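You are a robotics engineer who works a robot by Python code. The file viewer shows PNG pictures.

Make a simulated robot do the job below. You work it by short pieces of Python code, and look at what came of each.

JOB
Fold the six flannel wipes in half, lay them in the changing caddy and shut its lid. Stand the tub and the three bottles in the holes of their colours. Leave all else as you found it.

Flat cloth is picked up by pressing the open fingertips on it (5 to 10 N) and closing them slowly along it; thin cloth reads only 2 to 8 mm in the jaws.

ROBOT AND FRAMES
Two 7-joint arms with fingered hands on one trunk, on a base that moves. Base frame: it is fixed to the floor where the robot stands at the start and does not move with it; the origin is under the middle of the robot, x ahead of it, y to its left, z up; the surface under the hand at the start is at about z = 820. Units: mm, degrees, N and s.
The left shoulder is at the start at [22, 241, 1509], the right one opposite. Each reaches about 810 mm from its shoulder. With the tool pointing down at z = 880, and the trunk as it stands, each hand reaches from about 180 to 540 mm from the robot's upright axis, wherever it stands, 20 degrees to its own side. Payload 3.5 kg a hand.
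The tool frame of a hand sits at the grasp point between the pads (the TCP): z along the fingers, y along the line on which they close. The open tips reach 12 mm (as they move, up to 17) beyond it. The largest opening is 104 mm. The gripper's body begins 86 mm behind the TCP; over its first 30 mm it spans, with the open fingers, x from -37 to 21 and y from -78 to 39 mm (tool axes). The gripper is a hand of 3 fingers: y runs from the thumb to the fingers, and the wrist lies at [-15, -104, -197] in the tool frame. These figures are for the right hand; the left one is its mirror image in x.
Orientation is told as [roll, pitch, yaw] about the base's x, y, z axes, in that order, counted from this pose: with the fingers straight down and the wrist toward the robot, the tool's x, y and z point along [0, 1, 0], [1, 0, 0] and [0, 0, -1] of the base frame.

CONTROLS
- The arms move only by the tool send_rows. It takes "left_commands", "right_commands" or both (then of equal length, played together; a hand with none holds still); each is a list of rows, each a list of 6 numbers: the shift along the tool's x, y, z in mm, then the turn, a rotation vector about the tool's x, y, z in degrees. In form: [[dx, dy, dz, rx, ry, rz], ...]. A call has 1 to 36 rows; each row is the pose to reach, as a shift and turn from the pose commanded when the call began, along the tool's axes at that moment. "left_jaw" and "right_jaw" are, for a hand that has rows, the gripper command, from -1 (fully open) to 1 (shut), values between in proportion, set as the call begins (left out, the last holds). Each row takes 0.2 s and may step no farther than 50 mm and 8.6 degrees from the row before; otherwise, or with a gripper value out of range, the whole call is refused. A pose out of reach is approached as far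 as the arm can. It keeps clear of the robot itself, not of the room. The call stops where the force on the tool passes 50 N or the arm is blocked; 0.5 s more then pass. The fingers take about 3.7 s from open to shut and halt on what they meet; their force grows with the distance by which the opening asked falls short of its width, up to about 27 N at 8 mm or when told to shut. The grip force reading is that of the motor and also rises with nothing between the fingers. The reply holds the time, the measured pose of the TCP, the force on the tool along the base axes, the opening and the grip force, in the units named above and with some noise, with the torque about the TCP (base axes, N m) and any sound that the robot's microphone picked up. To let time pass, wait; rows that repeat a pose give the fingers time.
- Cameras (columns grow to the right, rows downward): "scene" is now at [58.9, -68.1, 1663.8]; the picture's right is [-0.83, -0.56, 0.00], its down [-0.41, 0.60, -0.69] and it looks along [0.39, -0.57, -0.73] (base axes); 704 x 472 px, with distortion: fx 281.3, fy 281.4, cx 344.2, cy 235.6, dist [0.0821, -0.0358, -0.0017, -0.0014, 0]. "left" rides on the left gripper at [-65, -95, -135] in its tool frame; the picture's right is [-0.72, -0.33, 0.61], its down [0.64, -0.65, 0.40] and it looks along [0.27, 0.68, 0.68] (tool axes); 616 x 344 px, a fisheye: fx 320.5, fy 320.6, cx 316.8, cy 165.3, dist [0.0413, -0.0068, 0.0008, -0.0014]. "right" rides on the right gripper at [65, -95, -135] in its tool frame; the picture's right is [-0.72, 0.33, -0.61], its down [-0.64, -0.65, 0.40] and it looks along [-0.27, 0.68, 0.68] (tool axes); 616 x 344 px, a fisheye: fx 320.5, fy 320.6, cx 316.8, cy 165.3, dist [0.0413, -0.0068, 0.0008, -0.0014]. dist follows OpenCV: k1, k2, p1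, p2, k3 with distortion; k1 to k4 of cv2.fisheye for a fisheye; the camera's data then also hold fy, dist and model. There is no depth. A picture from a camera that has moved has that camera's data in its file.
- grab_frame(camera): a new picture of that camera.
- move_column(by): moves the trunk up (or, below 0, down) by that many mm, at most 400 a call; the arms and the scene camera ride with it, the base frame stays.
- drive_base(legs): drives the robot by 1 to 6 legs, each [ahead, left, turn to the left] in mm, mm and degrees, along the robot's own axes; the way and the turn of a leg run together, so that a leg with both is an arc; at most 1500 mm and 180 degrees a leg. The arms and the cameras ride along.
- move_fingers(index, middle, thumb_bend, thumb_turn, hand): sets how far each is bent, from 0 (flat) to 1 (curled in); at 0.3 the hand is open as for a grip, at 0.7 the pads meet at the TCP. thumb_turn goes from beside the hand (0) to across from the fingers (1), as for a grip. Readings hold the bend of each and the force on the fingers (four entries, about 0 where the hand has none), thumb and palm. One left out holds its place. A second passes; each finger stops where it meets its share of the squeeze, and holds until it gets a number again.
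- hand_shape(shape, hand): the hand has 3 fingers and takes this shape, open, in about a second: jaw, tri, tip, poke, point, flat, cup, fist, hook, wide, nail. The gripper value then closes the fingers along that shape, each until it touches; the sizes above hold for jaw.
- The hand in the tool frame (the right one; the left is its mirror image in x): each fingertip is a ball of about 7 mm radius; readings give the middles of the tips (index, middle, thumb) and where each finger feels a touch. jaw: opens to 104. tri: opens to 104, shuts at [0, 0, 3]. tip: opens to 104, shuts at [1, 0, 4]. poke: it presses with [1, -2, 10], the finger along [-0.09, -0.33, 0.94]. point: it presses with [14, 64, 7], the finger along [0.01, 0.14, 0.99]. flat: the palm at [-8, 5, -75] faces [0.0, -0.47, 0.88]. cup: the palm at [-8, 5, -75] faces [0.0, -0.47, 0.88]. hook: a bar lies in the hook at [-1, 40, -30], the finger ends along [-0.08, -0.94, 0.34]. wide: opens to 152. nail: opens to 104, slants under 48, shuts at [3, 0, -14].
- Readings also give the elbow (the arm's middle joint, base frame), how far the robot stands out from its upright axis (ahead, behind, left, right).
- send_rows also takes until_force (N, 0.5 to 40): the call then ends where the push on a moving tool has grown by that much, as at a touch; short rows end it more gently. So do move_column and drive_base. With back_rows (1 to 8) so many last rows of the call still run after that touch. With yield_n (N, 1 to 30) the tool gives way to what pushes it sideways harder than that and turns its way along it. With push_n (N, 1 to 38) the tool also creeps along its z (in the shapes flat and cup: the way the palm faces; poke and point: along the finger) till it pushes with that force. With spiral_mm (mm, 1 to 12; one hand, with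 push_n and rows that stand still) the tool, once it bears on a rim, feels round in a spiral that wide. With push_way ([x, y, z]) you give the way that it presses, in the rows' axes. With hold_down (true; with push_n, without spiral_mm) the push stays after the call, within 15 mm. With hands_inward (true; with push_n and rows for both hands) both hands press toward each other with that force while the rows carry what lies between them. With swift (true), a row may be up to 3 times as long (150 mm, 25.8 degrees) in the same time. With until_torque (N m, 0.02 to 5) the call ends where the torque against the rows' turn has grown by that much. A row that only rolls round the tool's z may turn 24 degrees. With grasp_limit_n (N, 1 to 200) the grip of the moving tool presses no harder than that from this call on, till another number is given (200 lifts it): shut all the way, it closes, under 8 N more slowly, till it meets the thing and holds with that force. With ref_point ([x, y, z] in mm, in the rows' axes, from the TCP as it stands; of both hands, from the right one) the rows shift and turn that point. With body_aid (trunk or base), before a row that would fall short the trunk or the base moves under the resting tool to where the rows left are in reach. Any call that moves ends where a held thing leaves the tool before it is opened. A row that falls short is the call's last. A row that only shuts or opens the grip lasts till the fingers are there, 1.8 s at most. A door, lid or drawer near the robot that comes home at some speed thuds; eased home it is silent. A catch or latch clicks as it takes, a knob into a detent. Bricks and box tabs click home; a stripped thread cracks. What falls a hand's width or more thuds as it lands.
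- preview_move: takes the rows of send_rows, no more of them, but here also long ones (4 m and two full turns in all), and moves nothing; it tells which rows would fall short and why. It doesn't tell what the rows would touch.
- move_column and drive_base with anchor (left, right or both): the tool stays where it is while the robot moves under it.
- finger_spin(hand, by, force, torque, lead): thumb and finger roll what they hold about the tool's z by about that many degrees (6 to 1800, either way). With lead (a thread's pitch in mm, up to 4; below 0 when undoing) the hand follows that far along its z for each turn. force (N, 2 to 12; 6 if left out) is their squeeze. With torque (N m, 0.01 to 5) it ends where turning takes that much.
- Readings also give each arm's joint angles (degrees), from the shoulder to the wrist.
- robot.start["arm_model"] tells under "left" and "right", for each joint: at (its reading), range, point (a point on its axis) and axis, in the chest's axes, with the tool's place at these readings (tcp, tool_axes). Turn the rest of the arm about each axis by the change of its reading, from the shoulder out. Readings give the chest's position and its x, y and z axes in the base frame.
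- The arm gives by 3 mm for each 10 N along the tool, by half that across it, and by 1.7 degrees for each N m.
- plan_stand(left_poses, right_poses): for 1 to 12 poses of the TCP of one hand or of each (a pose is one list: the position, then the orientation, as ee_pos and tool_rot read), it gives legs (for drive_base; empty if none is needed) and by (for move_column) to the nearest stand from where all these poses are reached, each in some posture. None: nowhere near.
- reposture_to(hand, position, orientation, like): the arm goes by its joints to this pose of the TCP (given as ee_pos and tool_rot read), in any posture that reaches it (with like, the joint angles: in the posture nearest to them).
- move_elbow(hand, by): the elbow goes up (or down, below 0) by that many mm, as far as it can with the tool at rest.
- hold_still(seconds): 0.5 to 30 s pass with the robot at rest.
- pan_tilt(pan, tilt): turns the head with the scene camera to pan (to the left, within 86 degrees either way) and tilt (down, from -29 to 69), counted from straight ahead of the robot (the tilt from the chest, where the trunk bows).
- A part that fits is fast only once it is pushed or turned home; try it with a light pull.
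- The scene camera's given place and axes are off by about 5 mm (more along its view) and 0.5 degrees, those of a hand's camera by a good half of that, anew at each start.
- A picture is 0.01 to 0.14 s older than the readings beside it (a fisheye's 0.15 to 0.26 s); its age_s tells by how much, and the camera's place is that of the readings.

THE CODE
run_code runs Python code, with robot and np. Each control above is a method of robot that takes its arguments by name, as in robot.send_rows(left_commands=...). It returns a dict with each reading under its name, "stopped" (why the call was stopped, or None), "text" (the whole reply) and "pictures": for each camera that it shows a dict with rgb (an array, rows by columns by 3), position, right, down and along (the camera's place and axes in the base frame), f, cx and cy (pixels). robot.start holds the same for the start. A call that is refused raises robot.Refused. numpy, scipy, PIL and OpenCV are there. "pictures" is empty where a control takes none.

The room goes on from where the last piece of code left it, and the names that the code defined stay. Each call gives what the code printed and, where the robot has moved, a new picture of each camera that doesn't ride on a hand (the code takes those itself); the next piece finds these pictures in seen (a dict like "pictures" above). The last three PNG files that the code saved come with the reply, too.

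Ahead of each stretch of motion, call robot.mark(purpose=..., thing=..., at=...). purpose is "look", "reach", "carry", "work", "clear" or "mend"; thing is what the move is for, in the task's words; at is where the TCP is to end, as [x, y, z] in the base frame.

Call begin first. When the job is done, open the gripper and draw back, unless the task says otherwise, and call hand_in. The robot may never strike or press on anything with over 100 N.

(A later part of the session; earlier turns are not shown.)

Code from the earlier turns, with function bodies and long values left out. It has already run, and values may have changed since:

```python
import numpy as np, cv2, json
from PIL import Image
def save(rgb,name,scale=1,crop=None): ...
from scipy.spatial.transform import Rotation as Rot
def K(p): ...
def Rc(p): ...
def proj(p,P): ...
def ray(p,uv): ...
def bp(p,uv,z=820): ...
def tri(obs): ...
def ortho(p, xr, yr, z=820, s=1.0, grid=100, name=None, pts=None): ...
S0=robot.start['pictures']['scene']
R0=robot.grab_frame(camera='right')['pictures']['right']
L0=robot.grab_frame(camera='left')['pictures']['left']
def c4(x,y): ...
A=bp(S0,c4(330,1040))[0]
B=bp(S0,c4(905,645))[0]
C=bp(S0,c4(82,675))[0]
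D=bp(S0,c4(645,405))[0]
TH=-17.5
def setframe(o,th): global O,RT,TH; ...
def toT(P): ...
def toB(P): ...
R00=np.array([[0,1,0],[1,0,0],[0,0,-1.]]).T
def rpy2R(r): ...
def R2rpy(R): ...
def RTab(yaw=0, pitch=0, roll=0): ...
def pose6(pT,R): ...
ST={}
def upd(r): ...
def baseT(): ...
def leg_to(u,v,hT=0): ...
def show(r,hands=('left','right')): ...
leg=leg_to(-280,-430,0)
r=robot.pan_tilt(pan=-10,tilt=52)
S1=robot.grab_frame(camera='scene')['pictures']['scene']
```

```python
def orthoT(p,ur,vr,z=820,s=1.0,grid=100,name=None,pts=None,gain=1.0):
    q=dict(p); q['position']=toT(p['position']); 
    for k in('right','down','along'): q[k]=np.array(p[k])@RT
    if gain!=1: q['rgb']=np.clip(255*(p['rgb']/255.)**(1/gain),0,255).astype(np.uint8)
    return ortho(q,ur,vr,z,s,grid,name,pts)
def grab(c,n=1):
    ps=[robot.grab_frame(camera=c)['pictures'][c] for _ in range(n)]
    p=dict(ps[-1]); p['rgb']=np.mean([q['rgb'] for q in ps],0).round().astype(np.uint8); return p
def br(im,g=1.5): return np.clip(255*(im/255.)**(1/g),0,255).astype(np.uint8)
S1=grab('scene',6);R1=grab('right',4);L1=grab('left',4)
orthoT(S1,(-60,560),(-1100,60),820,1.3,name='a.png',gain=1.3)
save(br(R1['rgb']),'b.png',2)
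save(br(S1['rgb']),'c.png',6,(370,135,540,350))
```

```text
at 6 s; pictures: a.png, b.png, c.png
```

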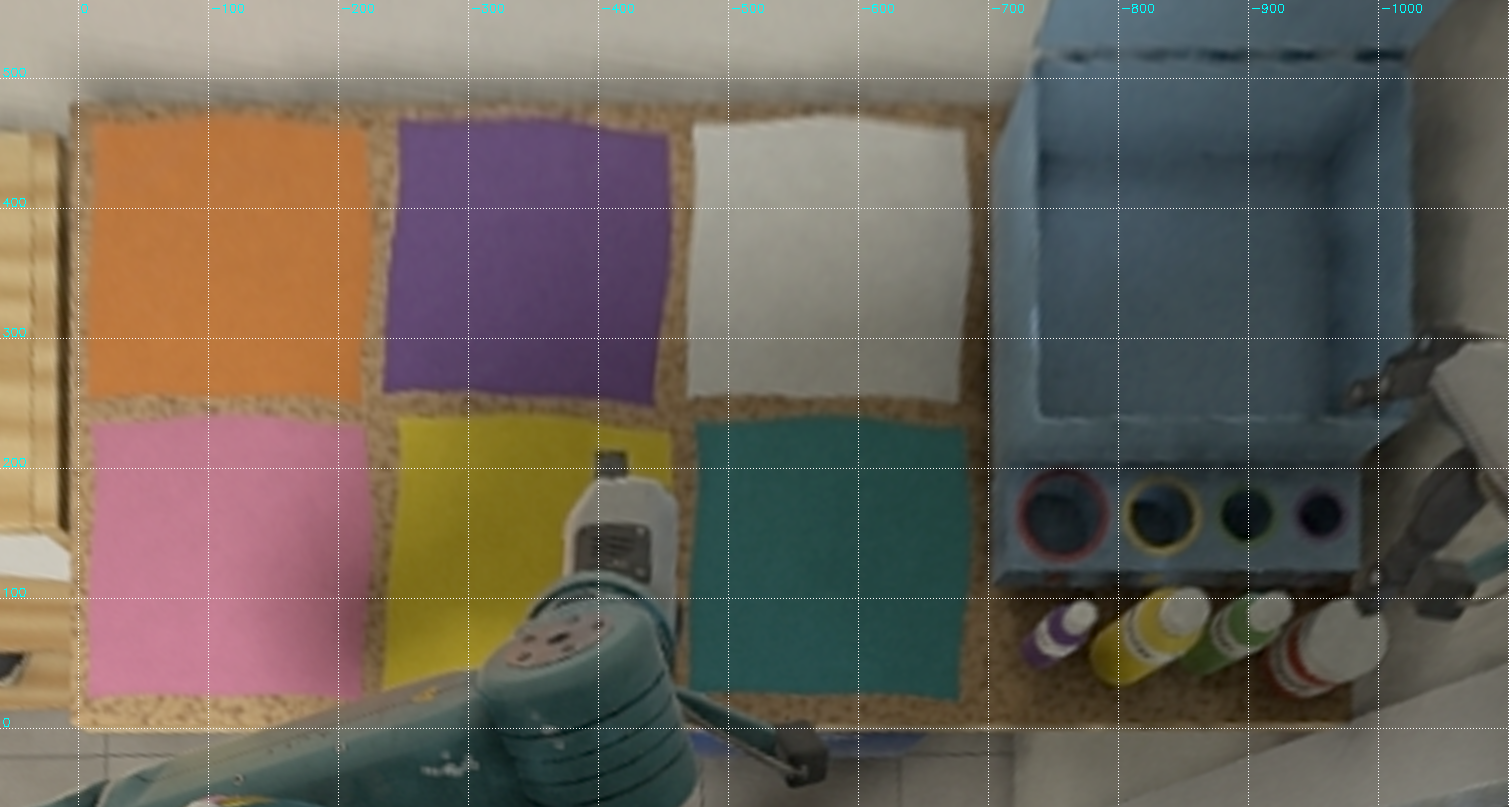

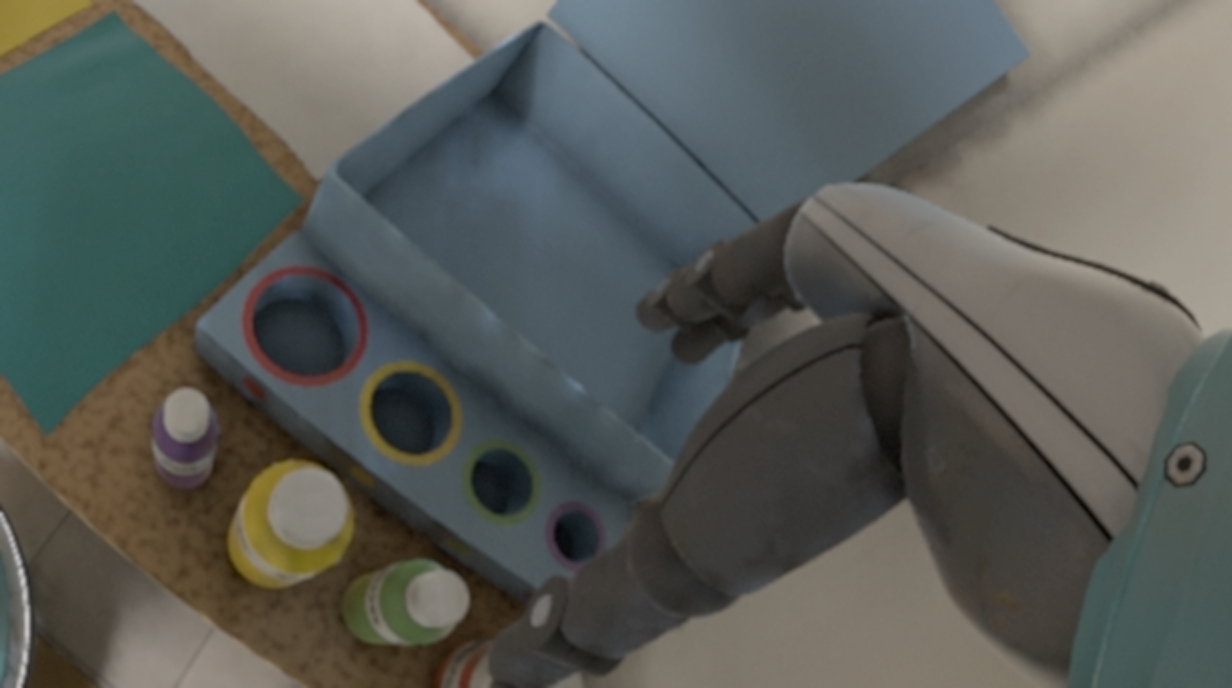

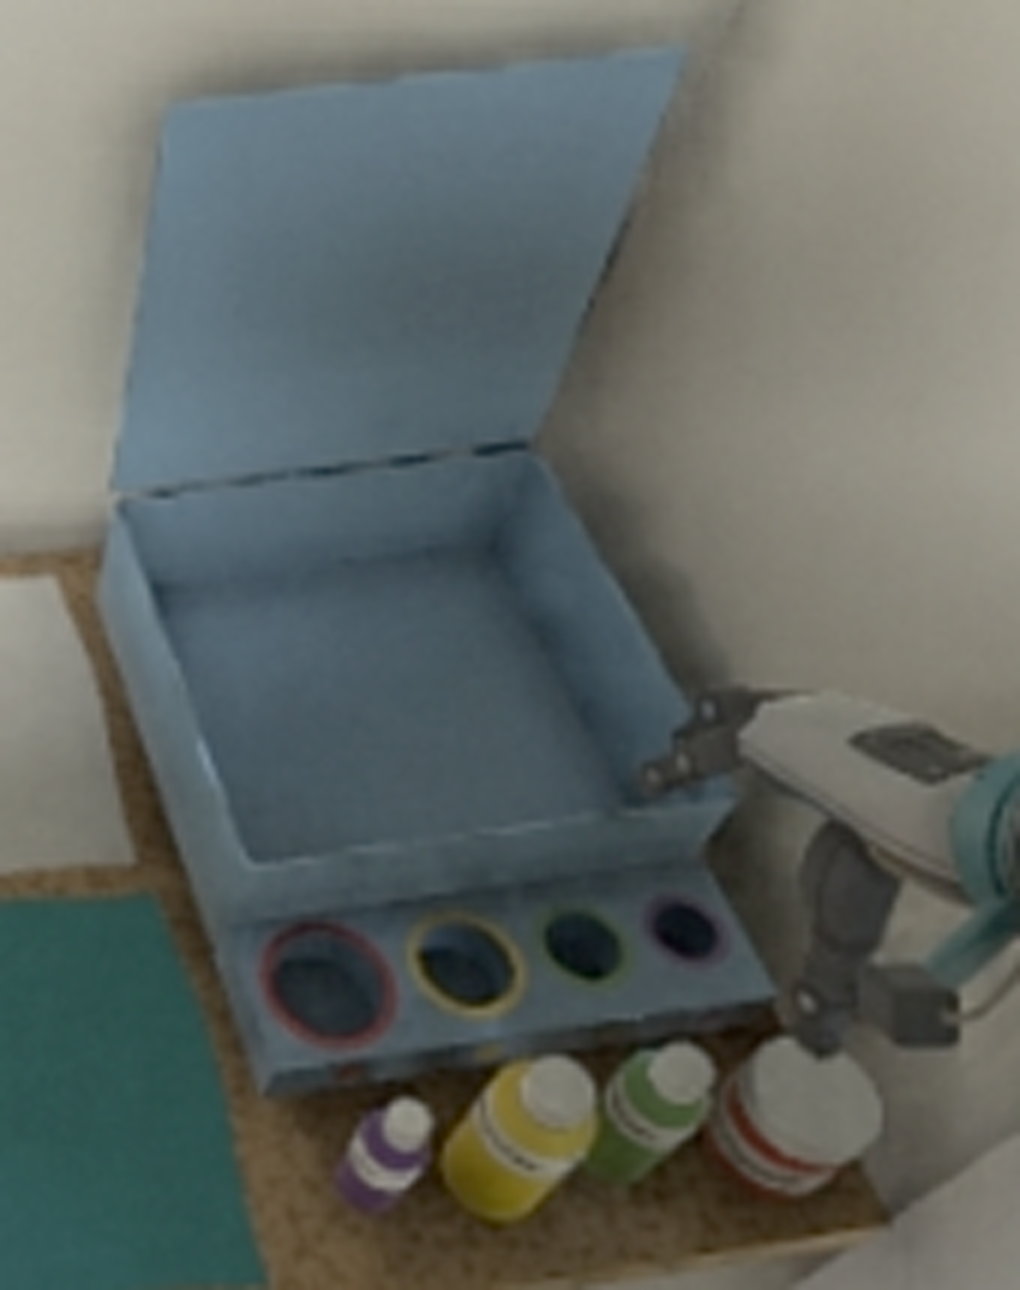

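```python
def s6(x,y): return (370+(x+.5)/6-.5,135+(y+.5)/6-.5)
def h2(x,y): return ((x+.5)/2-.5,(y+.5)/2-.5)
feat={'rim back left':((120,500),(543,22),(657,360)),'rim front left':((250,866),(332,170),(815,465)),'lid top right':((688,46),(1030,52),(832,70)),'lid bottom left':((110,490),(549,14),None),
'rack front left top':((268,1072),(195,328),None),
'red hole':((329,984),(305,326),(858,509)),'yellow hole':((467,965),(411,413),(902,483)),'green hole':((582,945),(501,482),(940,461)),'purple hole':((686,932),(576,536),(970,441)),
'purple cap':((409,1120),(187,408),(931,520)),'yellow cap':((560,1085),(310,503),(980,479)),'green cap':((684,1070),(441,598),(1013,461)),
'teal far right':((157,893),(303,200),None),'teal near right':((268,1283),(46,434),None),'white near right':((134,863),(318,181),(745,512))}
for n,(a,b,c) in feat.items():
    ob=[(S1,s6(*a)),(R1,h2(*b))]
    X,e=tri(ob); s=f'{n:22s} {toT(X)} {e}'
    if c: 
        X,e=tri(ob+[(S0,c4(*c))]); s+=f'   3v {toT(X)} {e}'
    print(s)
X,e=tri([(S1,s6(165,103)),(S0,c4(652,133))]);print('lid top left',toT(X),e)
X,e=tri([(S1,s6(535,452)),(S0,c4(812,288))]);print('rim back right',toT(X),e)
X,e=tri([(S1,s6(815,1095)),(S0,c4(1050,463))]);print('tub',toT(X),e)
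print('door frame foot',toT(bp(S1,h2(888,785),0)[0]),'wall foot',toT(bp(S1,h2(868,715),0)[0]))
print(toT(S1['position']),toT(R1['position']))
save(br(L1['rgb']),'b.png',2)
save(br(S1['rgb']),'c.png',5,(120,0,440,150))
```

```text
rim back left          [ 440.9 -706.5  905.5] [2.5, 2.5]   3v [ 443.1 -706.5  906.1] [1.9, 4.0, 3.7]
rim front left         [ 193.3 -707.6  905.9] [1.3, 1.3]   3v [ 192.3 -707.8  908.6] [1.0, 2.1, 1.4]
lid top right          [ 466.  -962.1 1162.2] [0.8, 0.8]   3v [ 466.2 -962.1 1161.9] [1.0, 0.6, 0.6]
lid bottom left        [ 449.2 -703.4  908.1] [0.6, 0.6]
rack front left top    [ 110.5 -703.5  840.9] [3.5, 3.5]
red hole               [ 149.2 -746.6  848.2] [2.4, 2.4]   3v [ 149.5 -745.9  853.1] [0.5, 4.9, 4.6]
yellow hole            [ 149.8 -820.4  847.3] [1.4, 1.4]   3v [ 150.3 -819.1  851.6] [0.8, 3.8, 4.6]
green hole             [ 153.9 -886.   841.3] [1.5, 1.5]   3v [ 150.7 -881.7  852.1] [0.7, 3.6, 3.3]
purple hole            [ 155.  -944.4  838.4] [0.4, 0.4]   3v [ 150.8 -936.3  853.1] [1.5, 3.6, 4.8]
purple cap             [  59.1 -740.3  900.3] [1.6, 1.6]   3v [  59.8 -739.8  903.8] [0.8, 3.4, 3.4]
yellow cap             [  55.2 -801.4  926.2] [2.0, 2.0]   3v [  55.8 -800.5  928.9] [0.7, 3.4, 2.8]
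green cap              [  58.9 -866.8  911. ] [1.7, 1.7]   3v [  58.6 -863.3  918.3] [0.8, 3.8, 3.9]
teal far right         [ 229.4 -683.2  817.5] [1.9, 1.9]
teal near right        [  20.4 -678.4  818.2] [2.9, 2.9]
white near right       [ 253.1 -677.4  811.3] [1.8, 1.8]   3v [ 251.5 -677.7  817. ] [1.3, 3.8, 3.4]
lid top left [ 469.6 -703.1 1162.7] [0.6, 0.6]
rim back right [ 435.4 -957.2  913.2] [2.4, 2.4]
tub [  52.2 -932.6  886.1] [3.7, 3.7]
door frame foot [   1.  -988.7    0. ] wall foot [  168.  -1000.2     0. ]
[-187.4 -440.1 1656.6] [ -11.  -790.4 1164.6]
at 6 s; pictures: b.png, c.png
```

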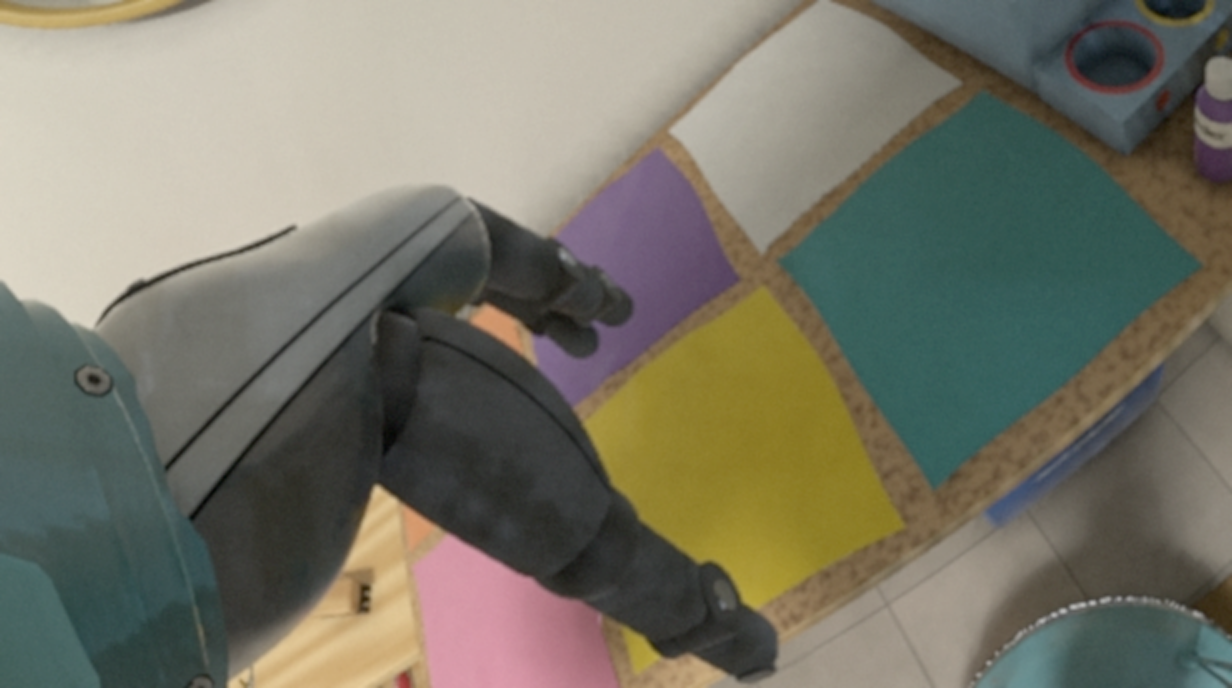

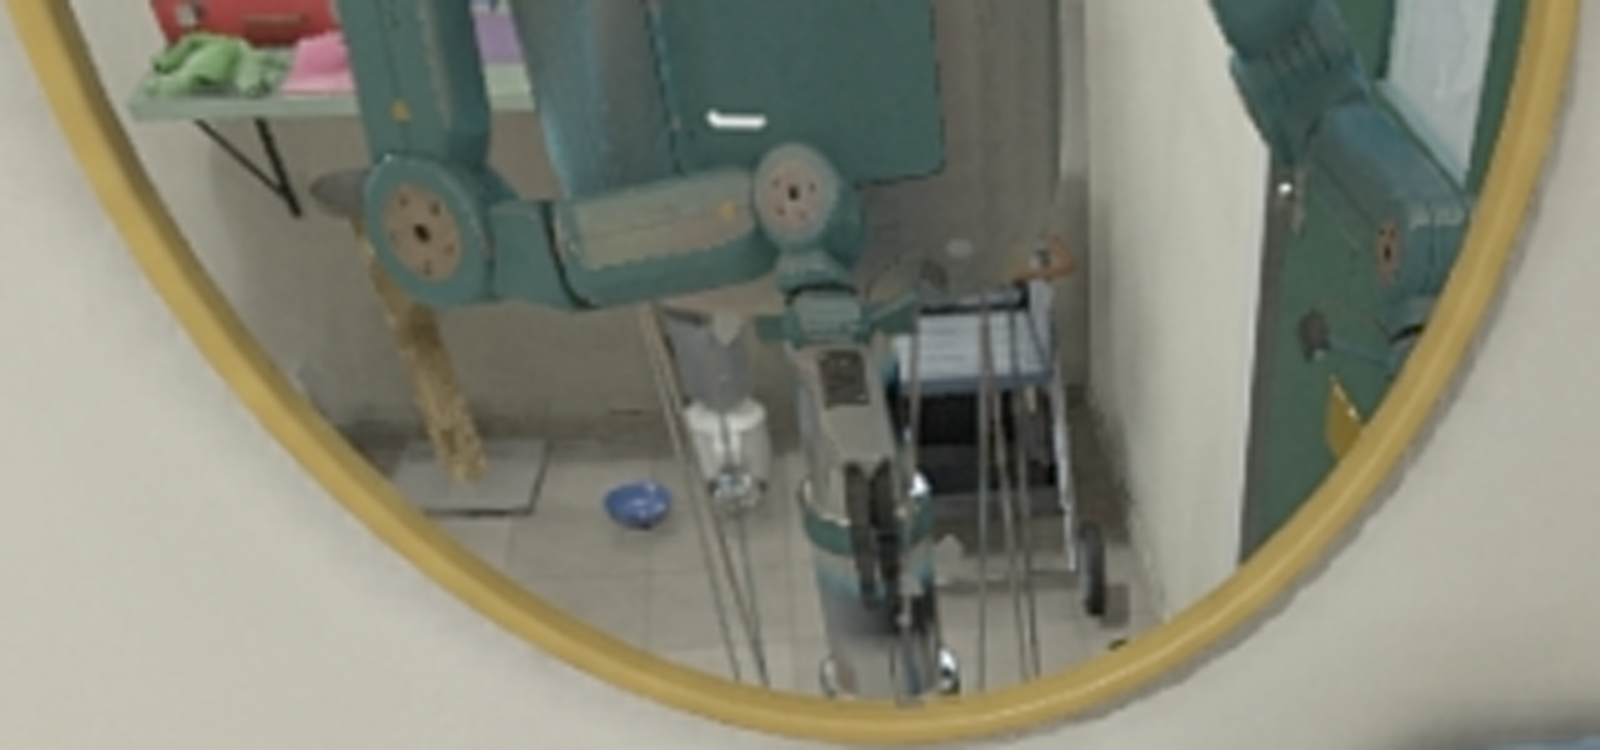

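```python
from scipy.spatial.transform import Slerp
def cur(h): return toT(ST[h+'_ee_pos']), rpy2R(ST[h+'_tool_rot'])
def dense(h,wps,rnd=40):
    p0,R0_=cur(h); P=[p0];Rs=[R0_]
    for w in wps:
        if isinstance(w,tuple): P.append(np.array(w[0],float));Rs.append(w[1] if w[1] is not None else Rs[-1])
        else: P.append(np.array(w,float));Rs.append(Rs[-1])
    P=np.array(P);RR=Rot.from_matrix(np.array(Rs))
    L=[max(np.linalg.norm(P[i+1]-P[i]),np.degrees((RR[i].inv()*RR[i+1]).magnitude())*5.5,1e-3) for i in range(len(P)-1)]
    s=np.r_[0,np.cumsum(L)]; n=max(int(s[-1]),20); ss=np.linspace(0,s[-1],n)
    Q=np.stack([np.interp(ss,s,P[:,k]) for k in range(3)],1); RQ=Slerp(s,RR)(ss)
    w=int(min(rnd,min(L[0],L[-1]))/(s[-1]/n)) if len(P)>2 else 0
    if w>1:
        w=min(w,n-2)
        E=np.r_[2*Q[0]-Q[w:0:-1],Q,2*Q[-1]-Q[-2:-w-2:-1]]; k=np.hanning(2*w+3)[1:-1];k/=k.sum()
        Q=np.stack([np.convolve(E[:,j],k,'valid') for j in range(3)],1)
    return ss,Q,RQ,p0,R0_
def prof(n,ease=True):
    if not ease or n<3: return np.arange(1,n+1)/n
    v=np.ones(n); v[0]=v[-1]=0.45
    if n>=6: v[0]=v[-1]=0.35; v[1]=v[-2]=0.75
    return np.cumsum(v)/v.sum()
def nrows(tot,step,ease=True):
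    n=1
    while np.diff(np.r_[0,prof(n,ease)]).max()*tot>step: n+=1
    return n
def mkrows(D,n,ease=True):
    ss,Q,RQ,p0,R0_=D; t=np.clip(prof(n,ease)*ss[-1],0,ss[-1])
    Pp=np.stack([np.interp(t,ss,Q[:,k]) for k in range(3)],1); Rr=Slerp(ss,RQ)(t)
    d=(Pp-p0)@RT.T@R0_; rv=(Rot.from_matrix(R0_).inv()*Rr).as_rotvec(degrees=True)
    return np.c_[d,rv].round(2).tolist()
def go(right=None,left=None,step=42,rj=None,lj=None,rnd=40,hold=0,ease=True,prev=False,quiet=False,**kw):
    Ds={h:dense(h,w,rnd) for h,w in(('right',right),('left',left)) if w is not None}
    n=max(nrows(D[0][-1],step,ease) for D in Ds.values())
    a={h+'_commands':mkrows(D,n,ease) for h,D in Ds.items()}
    for k in a: a[k]+= [a[k][-1]]*hold
    if prev: 
        r=robot.preview_move(**a); print(n,'rows:',r['text']); return r
    if rj is not None: a['right_jaw']=float(rj)
    if lj is not None: a['left_jaw']=float(lj)
    r=robot.send_rows(**a,**kw)
    if quiet: upd(r)
    else: show(r,list(Ds))
    return r
def jaw(g): return float(np.clip(1-2*g/104,-1,1))
def mark(purpose,thing,pT): robot.mark(purpose=purpose,thing=thing,at=[round(float(x),1) for x in toB(pT)])
# wipes' outlines from the head picture
def wipe_mask(p,seed,z=822,half=135,tol=0.045):
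    ur=(seed[0]-half,seed[0]+half);vr=(seed[1]-half,seed[1]+half)
    im=cv2.GaussianBlur(orthoT(p,ur,vr,z,1,grid=0),(0,0),1.2).astype(float)+3
    ch=im/im.sum(2,keepdims=True); ref=np.median(ch[half-25:half+25,half-25:half+25].reshape(-1,3),0)
    cork=np.array([0.445,0.335,0.22]); d=np.linalg.norm(ch-ref,axis=2)
    m=(d<min(0.5*np.linalg.norm(cork-ref),0.12)).astype(np.uint8); m=cv2.morphologyEx(m,cv2.MORPH_OPEN,np.ones((7,7)))
    n,lab=cv2.connectedComponents(m); m=lab==lab[half,half]
    ii,jj=np.nonzero(m); U=ur[1]-ii;V=vr[1]-jj
    mid=np.abs(V-V.mean())<15; mid2=np.abs(U-U.mean())<15
    return dict(c=np.array([U.mean(),V.mean()]),area=m.sum(),u=(U[mid].min(),U[mid].max()),v=(V[mid2].min(),V[mid2].max()))
W0={'teal':(130,-578),'white':(360,-578),'purple':(360,-345),'pink':(130,-115),'orange':(360,-115)}
for k,s in W0.items(): print(k,wipe_mask(S1,s))
print('teal by left cam',wipe_mask(L1,W0['teal']),'white',wipe_mask(L1,W0['white']))
mark('reach','teal flannel wipe',[170,-855,1030])
r=robot.drive_base(legs=[leg_to(-190,-430,0)]);show(r)
go(right=[([130,-578,1060],RTab(0))],left=[([10,-190,1160],RTab(-70))],prev=True)
```

```text
teal {'c': array([ 130.3, -577.4]), 'area': np.int64(42925), 'u': (np.int64(27), np.int64(238)), 'v': (np.int64(-685), np.int64(-472))}
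white {'c': array([ 372.5, -576.8]), 'area': np.int64(50878), 'u': (np.int64(253), np.int64(495)), 'v': (np.int64(-688), np.int64(-469))}
purple {'c': array([ 359.6, -346.4]), 'area': np.int64(43888), 'u': (np.int64(255), np.int64(468)), 'v': (np.int64(-455), np.int64(-240))}
pink {'c': array([ 130.6, -116.6]), 'area': np.int64(45086), 'u': (np.int64(25), np.int64(240)), 'v': (np.int64(-226), np.int64(-9))}
orange {'c': array([ 359.2, -116.7]), 'area': np.int64(44257), 'u': (np.int64(255), np.int64(468)), 'v': (np.int64(-225), np.int64(-10))}
teal by left cam {'c': array([ 129.6, -581.6]), 'area': np.int64(42520), 'u': (np.int64(27), np.int64(236)), 'v': (np.int64(-688), np.int64(-477))} white {'c': array([ 375.1, -585.7]), 'area': np.int64(52642), 'u': (np.int64(251), np.int64(495)), 'v': (np.int64(-693), np.int64(-478))}
t 7.9 stopped None base [-194.9 -428.5    0.3] chest z 1509.9 out [430.0, 240.0, 340.0, 490.0]
  left T [  88.6 -437.6 1051.7] rpyT [0. 0. 0.] F [-0.6 -0.2  0.1] gap 103.6 grip 0.0 elbowT [ -88.9 -153.8 1221. ]
  right T [ 162.8 -857.9 1030.3] rpyT [0.  0.  0.1] F [ 0.3 -0.3  0.2] gap 103.7 grip 0.0 elbowT [-216.3 -833.6 1260. ]
11 rows: every row is in reach
left fingertips at the last pose, as now bent (base frame): [[362.0, -499.0, 1157.0], [379.0, -499.0, 1156.0], [362.0, -382.0, 1158.0]]
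right fingertips at the last pose, as now bent (base frame): [[420.0, -858.0, 1056.0], [416.0, -875.0, 1055.0], [307.0, -829.0, 1057.0]]
at 8 s; pictures: scene
```

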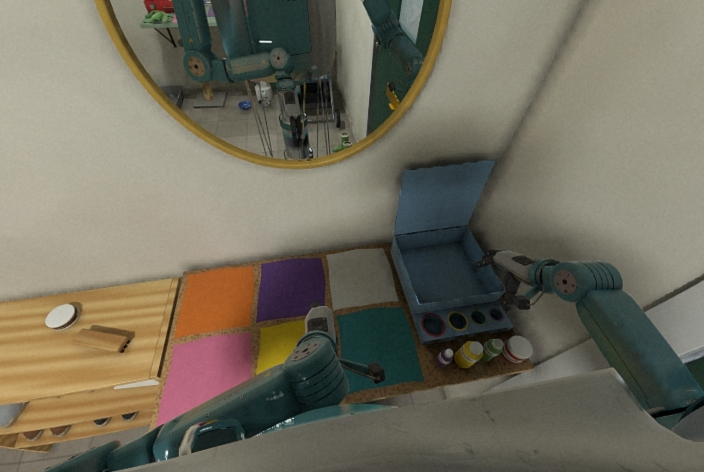

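```python
CAM={}
for h,p in(('left',L1),('right',R1)):
    pass
def camtool(h):
    p=grab(h); P=np.array(ST[h+'_ee_pos']);R=rpy2R(ST[h+'_tool_rot'])
    return dict(p,position=(p['position']-P)@R,right=p['right']@R,down=p['down']@R,along=p['along']@R)
CAM={h:camtool(h) for h in('left','right')}
def camat(h,pT,R):
    c=CAM[h]; return dict(c,position=toB(pT)+R@c['position'],right=R@c['right'],down=R@c['down'],along=R@c['along'])
pts=toB([[130,-578,820],[130,-578,960],[360,-578,820],[330,-833,900],[130,-345,820],[30,-578,820]])
for pT in([10,-190,960],[40,-150,960]):
  for yaw in(-45,-60,-75):
    for pitch in (0,-25):
        R=RT@Rot.from_euler('z',yaw,degrees=True).as_matrix()@rpy2R([0,pitch,0])
        print(pT,yaw,pitch,proj(camat('left',pT,R),pts).round().astype(int).tolist())
```

```text
[10, -190, 960] -45 0 [[387, -1], [335, -70], [288, 33], [311, -67], [354, 123], [445, -18]]
[10, -190, 960] -45 -25 [[453, 76], [401, 10], [365, 113], [391, 22], [408, 186], [505, 55]]
[10, -190, 960] -60 0 [[333, 32], [277, -27], [244, 82], [251, -16], [324, 150], [385, 6]]
[10, -190, 960] -60 -25 [[403, 109], [351, 50], [320, 155], [337, 68], [377, 211], [451, 82]]
[10, -190, 960] -75 0 [[288, 72], [228, 22], [207, 136], [201, 41], [300, 181], [333, 38]]
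[10, -190, 960] -75 -25 [[359, 145], [305, 92], [279, 201], [288, 117], [350, 240], [402, 114]]
[40, -150, 960] -45 0 [[406, -21], [359, -91], [304, 16], [325, -81], [381, 93], [464, -38]]
[40, -150, 960] -45 -25 [[472, 57], [422, -10], [381, 97], [404, 10], [437, 158], [523, 35]]
[40, -150, 960] -60 0 [[348, 10], [296, -49], [257, 63], [263, -31], [345, 117], [399, -15]]
[40, -150, 960] -60 -25 [[419, 89], [369, 31], [334, 139], [349, 56], [401, 181], [465, 63]]
[40, -150, 960] -75 0 [[299, 50], [243, -1], [217, 115], [211, 26], [314, 147], [343, 17]]
[40, -150, 960] -75 -25 [[371, 126], [321, 73], [291, 184], [298, 104], [369, 209], [413, 96]]
at 8 s; pictures: none, as the robot has not moved
```

```python
def RY(yaw,pitch=0,roll=0): return RT@Rot.from_euler('z',yaw,degrees=True).as_matrix()@rpy2R([roll,pitch,0])
mark('reach','teal flannel wipe',[130,-579,860])
r=go(right=[([130,-579,1060],RY(0))],left=[([35,-190,1160],RY(-60,-25))],rj=jaw(70))
r=robot.move_column(by=-200);show(r)
def look(tag='',cams=('scene','left','right'),crop=(250,200,560,430)):
    P={c:grab(c,2) for c in cams}
    for c in cams:
        if c=='scene': save(br(P[c]['rgb'],1.25),'s.png',4,crop)
        else: save(br(P[c]['rgb'],1.25),c+'.png',2)
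    return P
P=look(crop=(150,150,600,450))
print(ST['right_fingertips'])
```

```text
t 8.8 stopped None base [-194.7 -428.5    0.3] chest z 1509.9 out [420.0, 240.0, 380.0, 460.0]
  right T [ 159.6 -824.2 1033.5] rpyT [-0.1  0.  -0. ] F [0.3 0.1 0.1] gap 78.5 grip 12.9 elbowT [-222.7 -816.8 1251. ]
  left T [  83.7 -411.2 1063.1] rpyT [-1.  -2.3 -6. ] F [-0.7 -0.2 -0.6] gap 103.6 grip 0.0 elbowT [ -92.9 -111.1 1228. ]
  > left hand out of reach, approached as far as the arm can: row 2 (row 2: the arm would meet the robot's body; short by 4.0 mm and 1.0 degrees)
t 11.8 stopped the force on the tool passed its limit at 53 N (the readings are from after the stop); the commanded pose is now the measured one base [-194.7 -428.7    0.2] chest z 1320.2 out [430.0, 240.0, 360.0, 490.0]
  left T [  79.9 -413.3  859.4] rpyT [-1.4  0.1 -6.1] F [-0.8 -0.2 -0.3] gap 103.6 grip 0.1 elbowT [-143.8 -132.4 1021. ]
  right T [ 166.  -827.1  859.6] rpyT [-0.5  2.4 -0.2] F [ 0.3 -0.6  0.4] gap 69.9 grip 0.1 elbowT [-208.1 -853.1 1085. ]
[[6.4, 41.8, 4.7], [-11.3, 43.4, 3.5], [0.2, -40.3, 3.4]]
at 12 s; hardest force stop 53 N; pictures: scene, s.png, left.png, right.png
```

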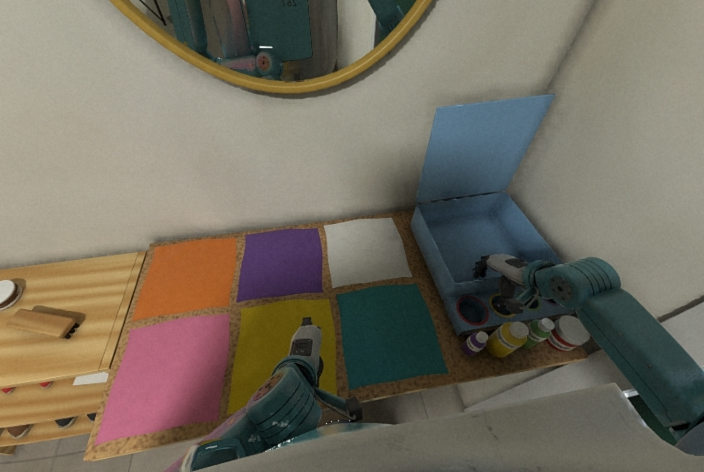

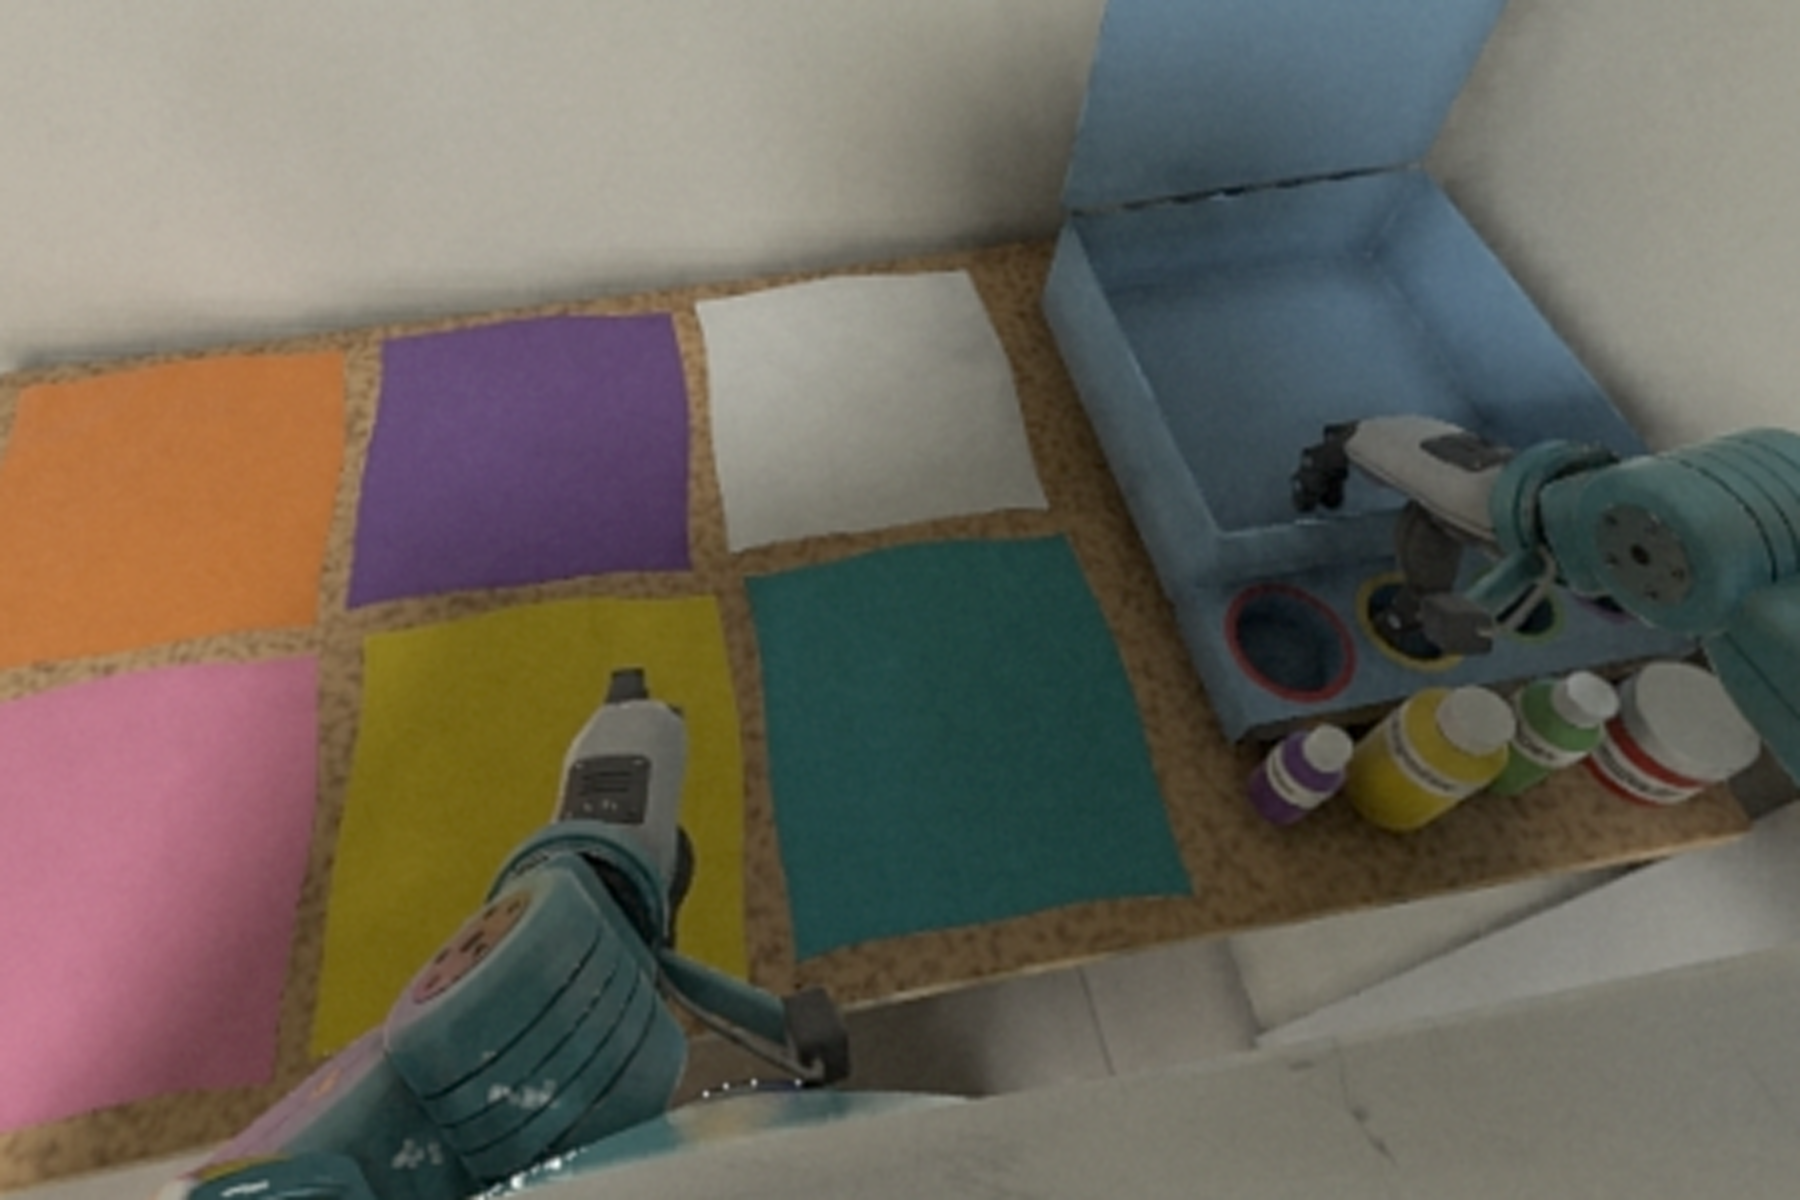

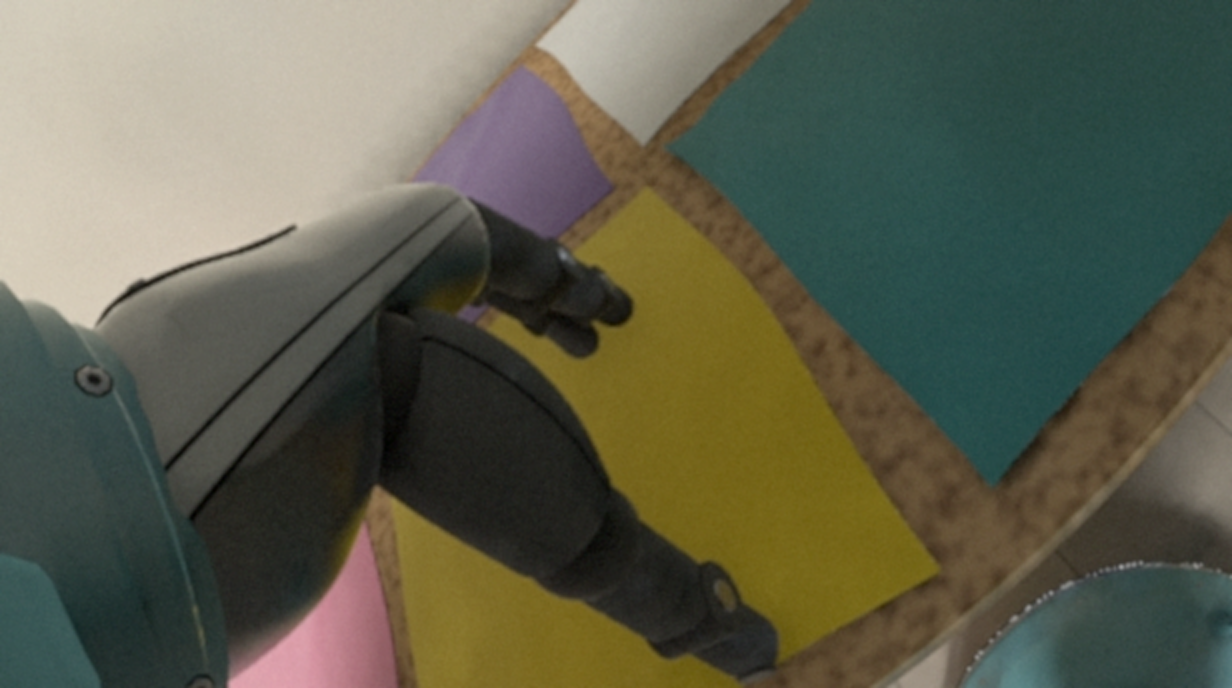

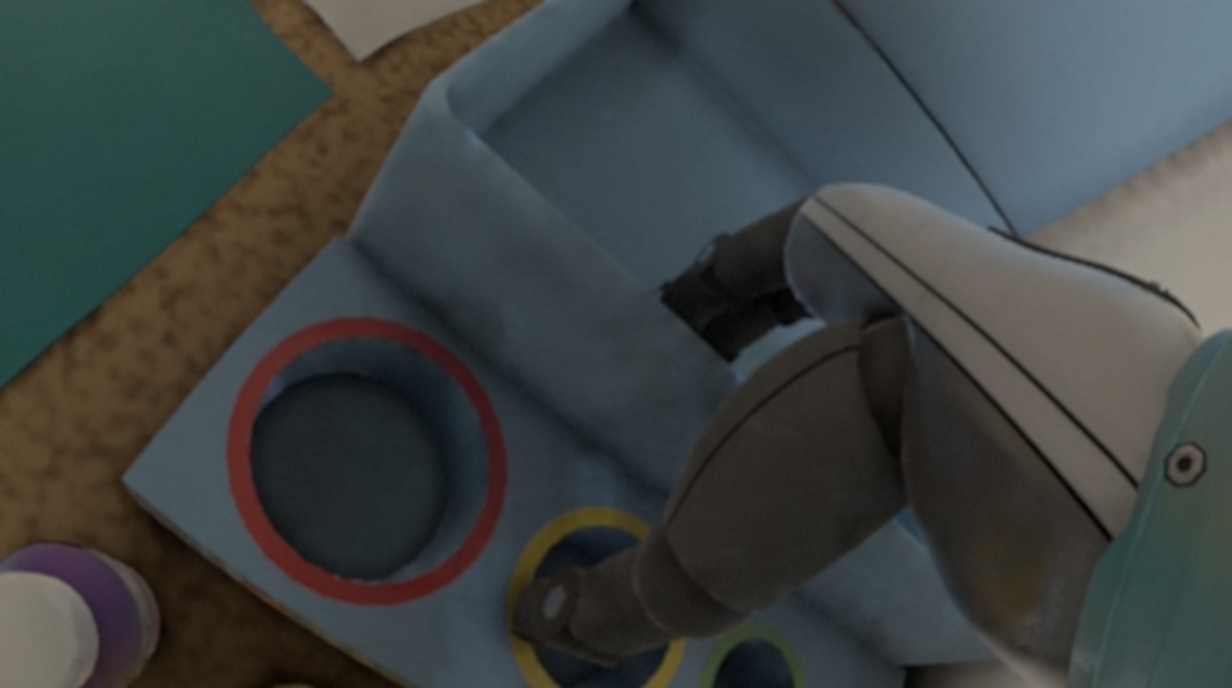

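```python
R2=grab('right',4);S2=grab('scene',4);L2=grab('left',4)
_go=go
class Short(Exception): pass
def go(*a,allow=False,**k):
    r=_go(*a,**k)
    if k.get('prev'): return r
    bad=('out of reach' in r['text']) or (r['stopped'] and not ('until_force' in k or allow))
    if bad and not allow:
        print(r['text'][:600]); raise Short('move ended short')
    return r
a=orthoT(S1,(0,480),(-1020,-660),850,2,grid=50,gain=1.4,name='a.png');orthoT(S2,(0,480),(-1020,-660),850,2,grid=50,gain=1.4,name='b.png')
Image.fromarray(np.hstack([np.array(Image.open('a.png')),np.array(Image.open('b.png'))])).save('a.png')
for n,a,b in [('red',(305,326),(367,461)),('rim FL',(332,170),(440,82)),('rack FL',(195,328),(123,480)),('teal FR',(303,200),(332,93)),('white NR',(318,181),(358,62))]:
    X,e=tri([(R1,h2(*a)),(R2,h2(*b))]);print(n,toT(X),e)
print(ST['left_joint angles'],ST['right_joint angles'])
```

```text
red [  86.9 -763.   967.9] [0.1, 0.1]
rim FL [ 200.2 -715.1  890.2] [12.1, 12.1]
rack FL [  79.4 -736.3  922.9] [10.7, 10.7]
teal FR [ 217.2 -689.2  833.6] [1.7, 1.7]
white NR [ 232.2 -686.7  837.6] [1.3, 1.3]
[2.6, 15.3, -62.2, 117.0, -23.6, -81.8, 57.6] [-16.8, 36.9, 7.1, 109.5, 32.1, -55.7, 7.8]
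at 12 s; pictures: b.png, a.png
```

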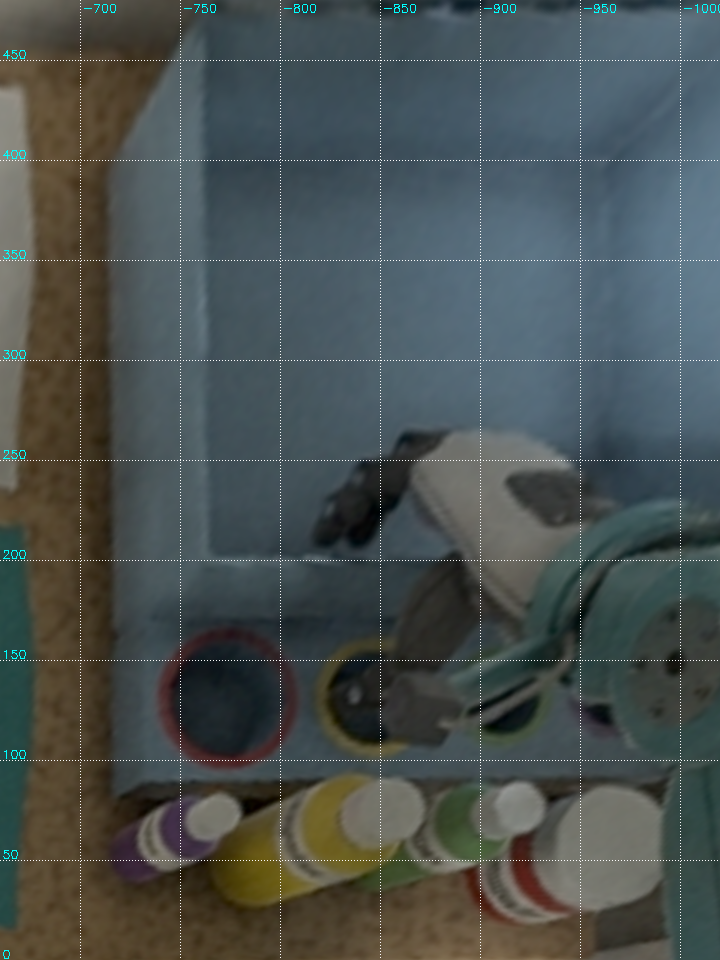

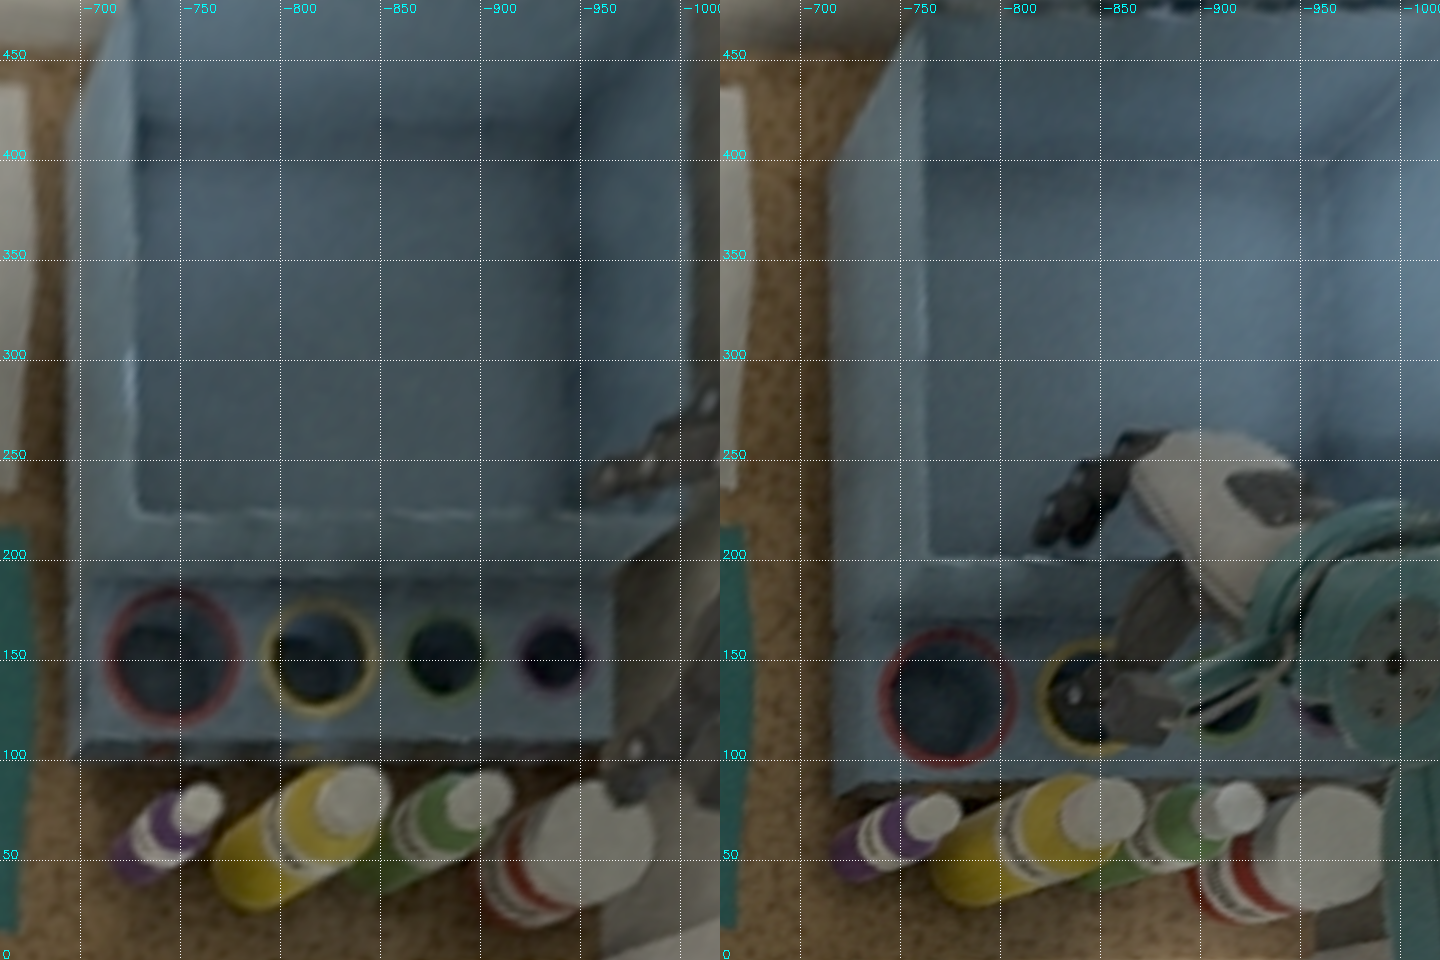

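```python
from scipy.optimize import least_squares
def ringpts(p,c,z,rad,col):
    # ridge of ring colour along rays in an ortho patch; returns base-frame image points
    s=3;h=int(rad+22); im=orthoT(p,(c[0]-h,c[0]+h),(c[1]-h,c[1]+h),z,s,grid=0).astype(float)+2
    ch=im/im.sum(2,keepdims=True); r_,g_,b_=ch[...,0],ch[...,1],ch[...,2]
    sc={'red':r_-g_,'yellow':(r_+g_)/2-b_,'green':g_-(r_+b_)/2+0.5*(g_-b_),'purple':(r_+b_)/2-g_}[col]
    sc=cv2.GaussianBlur(sc,(0,0),1.5); cc=np.array([h*s,h*s],float); rr=rad*s
    for it,wd in enumerate((12,7,5)):
        pts=[];w=[]
        for a in np.radians(np.arange(0,360,6)):
            t=np.arange(rr-wd*s,rr+wd*s,0.5); x=cc[0]+t*np.cos(a);y=cc[1]+t*np.sin(a)
            v=cv2.remap(sc.astype(np.float32),x[None].astype(np.float32),y[None].astype(np.float32),cv2.INTER_LINEAR,borderMode=cv2.BORDER_REPLICATE)[0]
            base=max(v[:4].mean(),v[-4:].mean()); q=np.clip(v-(base+v.max())/2,0,None)
            if q.sum()>0: tt=(q*t).sum()/q.sum(); pts.append(cc+tt*np.array([np.cos(a),np.sin(a)]));w.append(v.max()-base)
        pts=np.array(pts);w=np.array(w);k=w>0.45*np.percentile(w,80);pts=pts[k]
        f=least_squares(lambda x:np.linalg.norm(pts-x[:2],axis=1)-x[2],np.r_[cc,rr],loss='cauchy',f_scale=1.5);cc=f.x[:2];rr=f.x[2]
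    return np.array([c[0]+h-cc[1]/s,c[1]+h-cc[0]/s]),round(rr/s,1),len(pts)
for z in(845,850,855):
    print(z,'before',[ (n,)+ringpts(p,(150,-746),z,32,'red') for n,p in(('S1',S1),('R1',R1),('L1',L1))])
    print(z,'after',[ (n,)+ringpts(p,(131,-770),z,32,'red') for n,p in(('S2',S2),('R2',R2))])
orthoT(R1,(60,260),(-1000,-670),850,3,grid=50,gain=1.4,name='a.png');orthoT(R2,(60,260),(-1000,-670),850,3,grid=50,gain=1.4,name='b.png')
Image.fromarray(np.vstack([np.array(Image.open('a.png')),np.array(Image.open('b.png'))])).save('a.png')
orthoT(S1,(100,520),(-1020,-660),906,2,grid=50,gain=1.4,name='c.png');orthoT(S2,(100,520),(-1020,-660),906,2,grid=50,gain=1.4,name='b.png')
Image.fromarray(np.hstack([np.array(Image.open('c.png')),np.array(Image.open('b.png'))])).save('b.png')
import os;os.remove('c.png')
```

```text
845 before [('S1', array([ 154.1, -748.3]), np.float64(30.8), 60), ('R1', array([ 150. , -745.4]), np.float64(32.4), 60), ('L1', array([ 153.9, -754.2]), np.float64(32.0), 60)]
845 after [('S2', array([ 132.7, -777. ]), np.float64(31.8), 60), ('R2', array([ 131., -775.]), np.float64(33.6), 60)]
850 before [('S1', array([ 152. , -746.4]), np.float64(30.6), 60), ('R1', array([ 147.5, -746.1]), np.float64(31.9), 60), ('L1', array([ 150.3, -750.5]), np.float64(31.6), 60)]
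850 after [('S2', array([ 131. , -774.3]), np.float64(31.5), 60), ('R2', array([ 129.2, -774.5]), np.float64(32.5), 60)]
855 before [('S1', array([ 149.9, -744.5]), np.float64(30.4), 60), ('R1', array([ 145. , -746.8]), np.float64(31.3), 60), ('L1', array([ 146.8, -746.8]), np.float64(31.1), 60)]
855 after [('S2', array([ 129.3, -771.6]), np.float64(31.3), 60), ('R2', array([ 127.4, -774. ]), np.float64(31.4), 60)]
at 12 s; pictures: a.png, b.png
```

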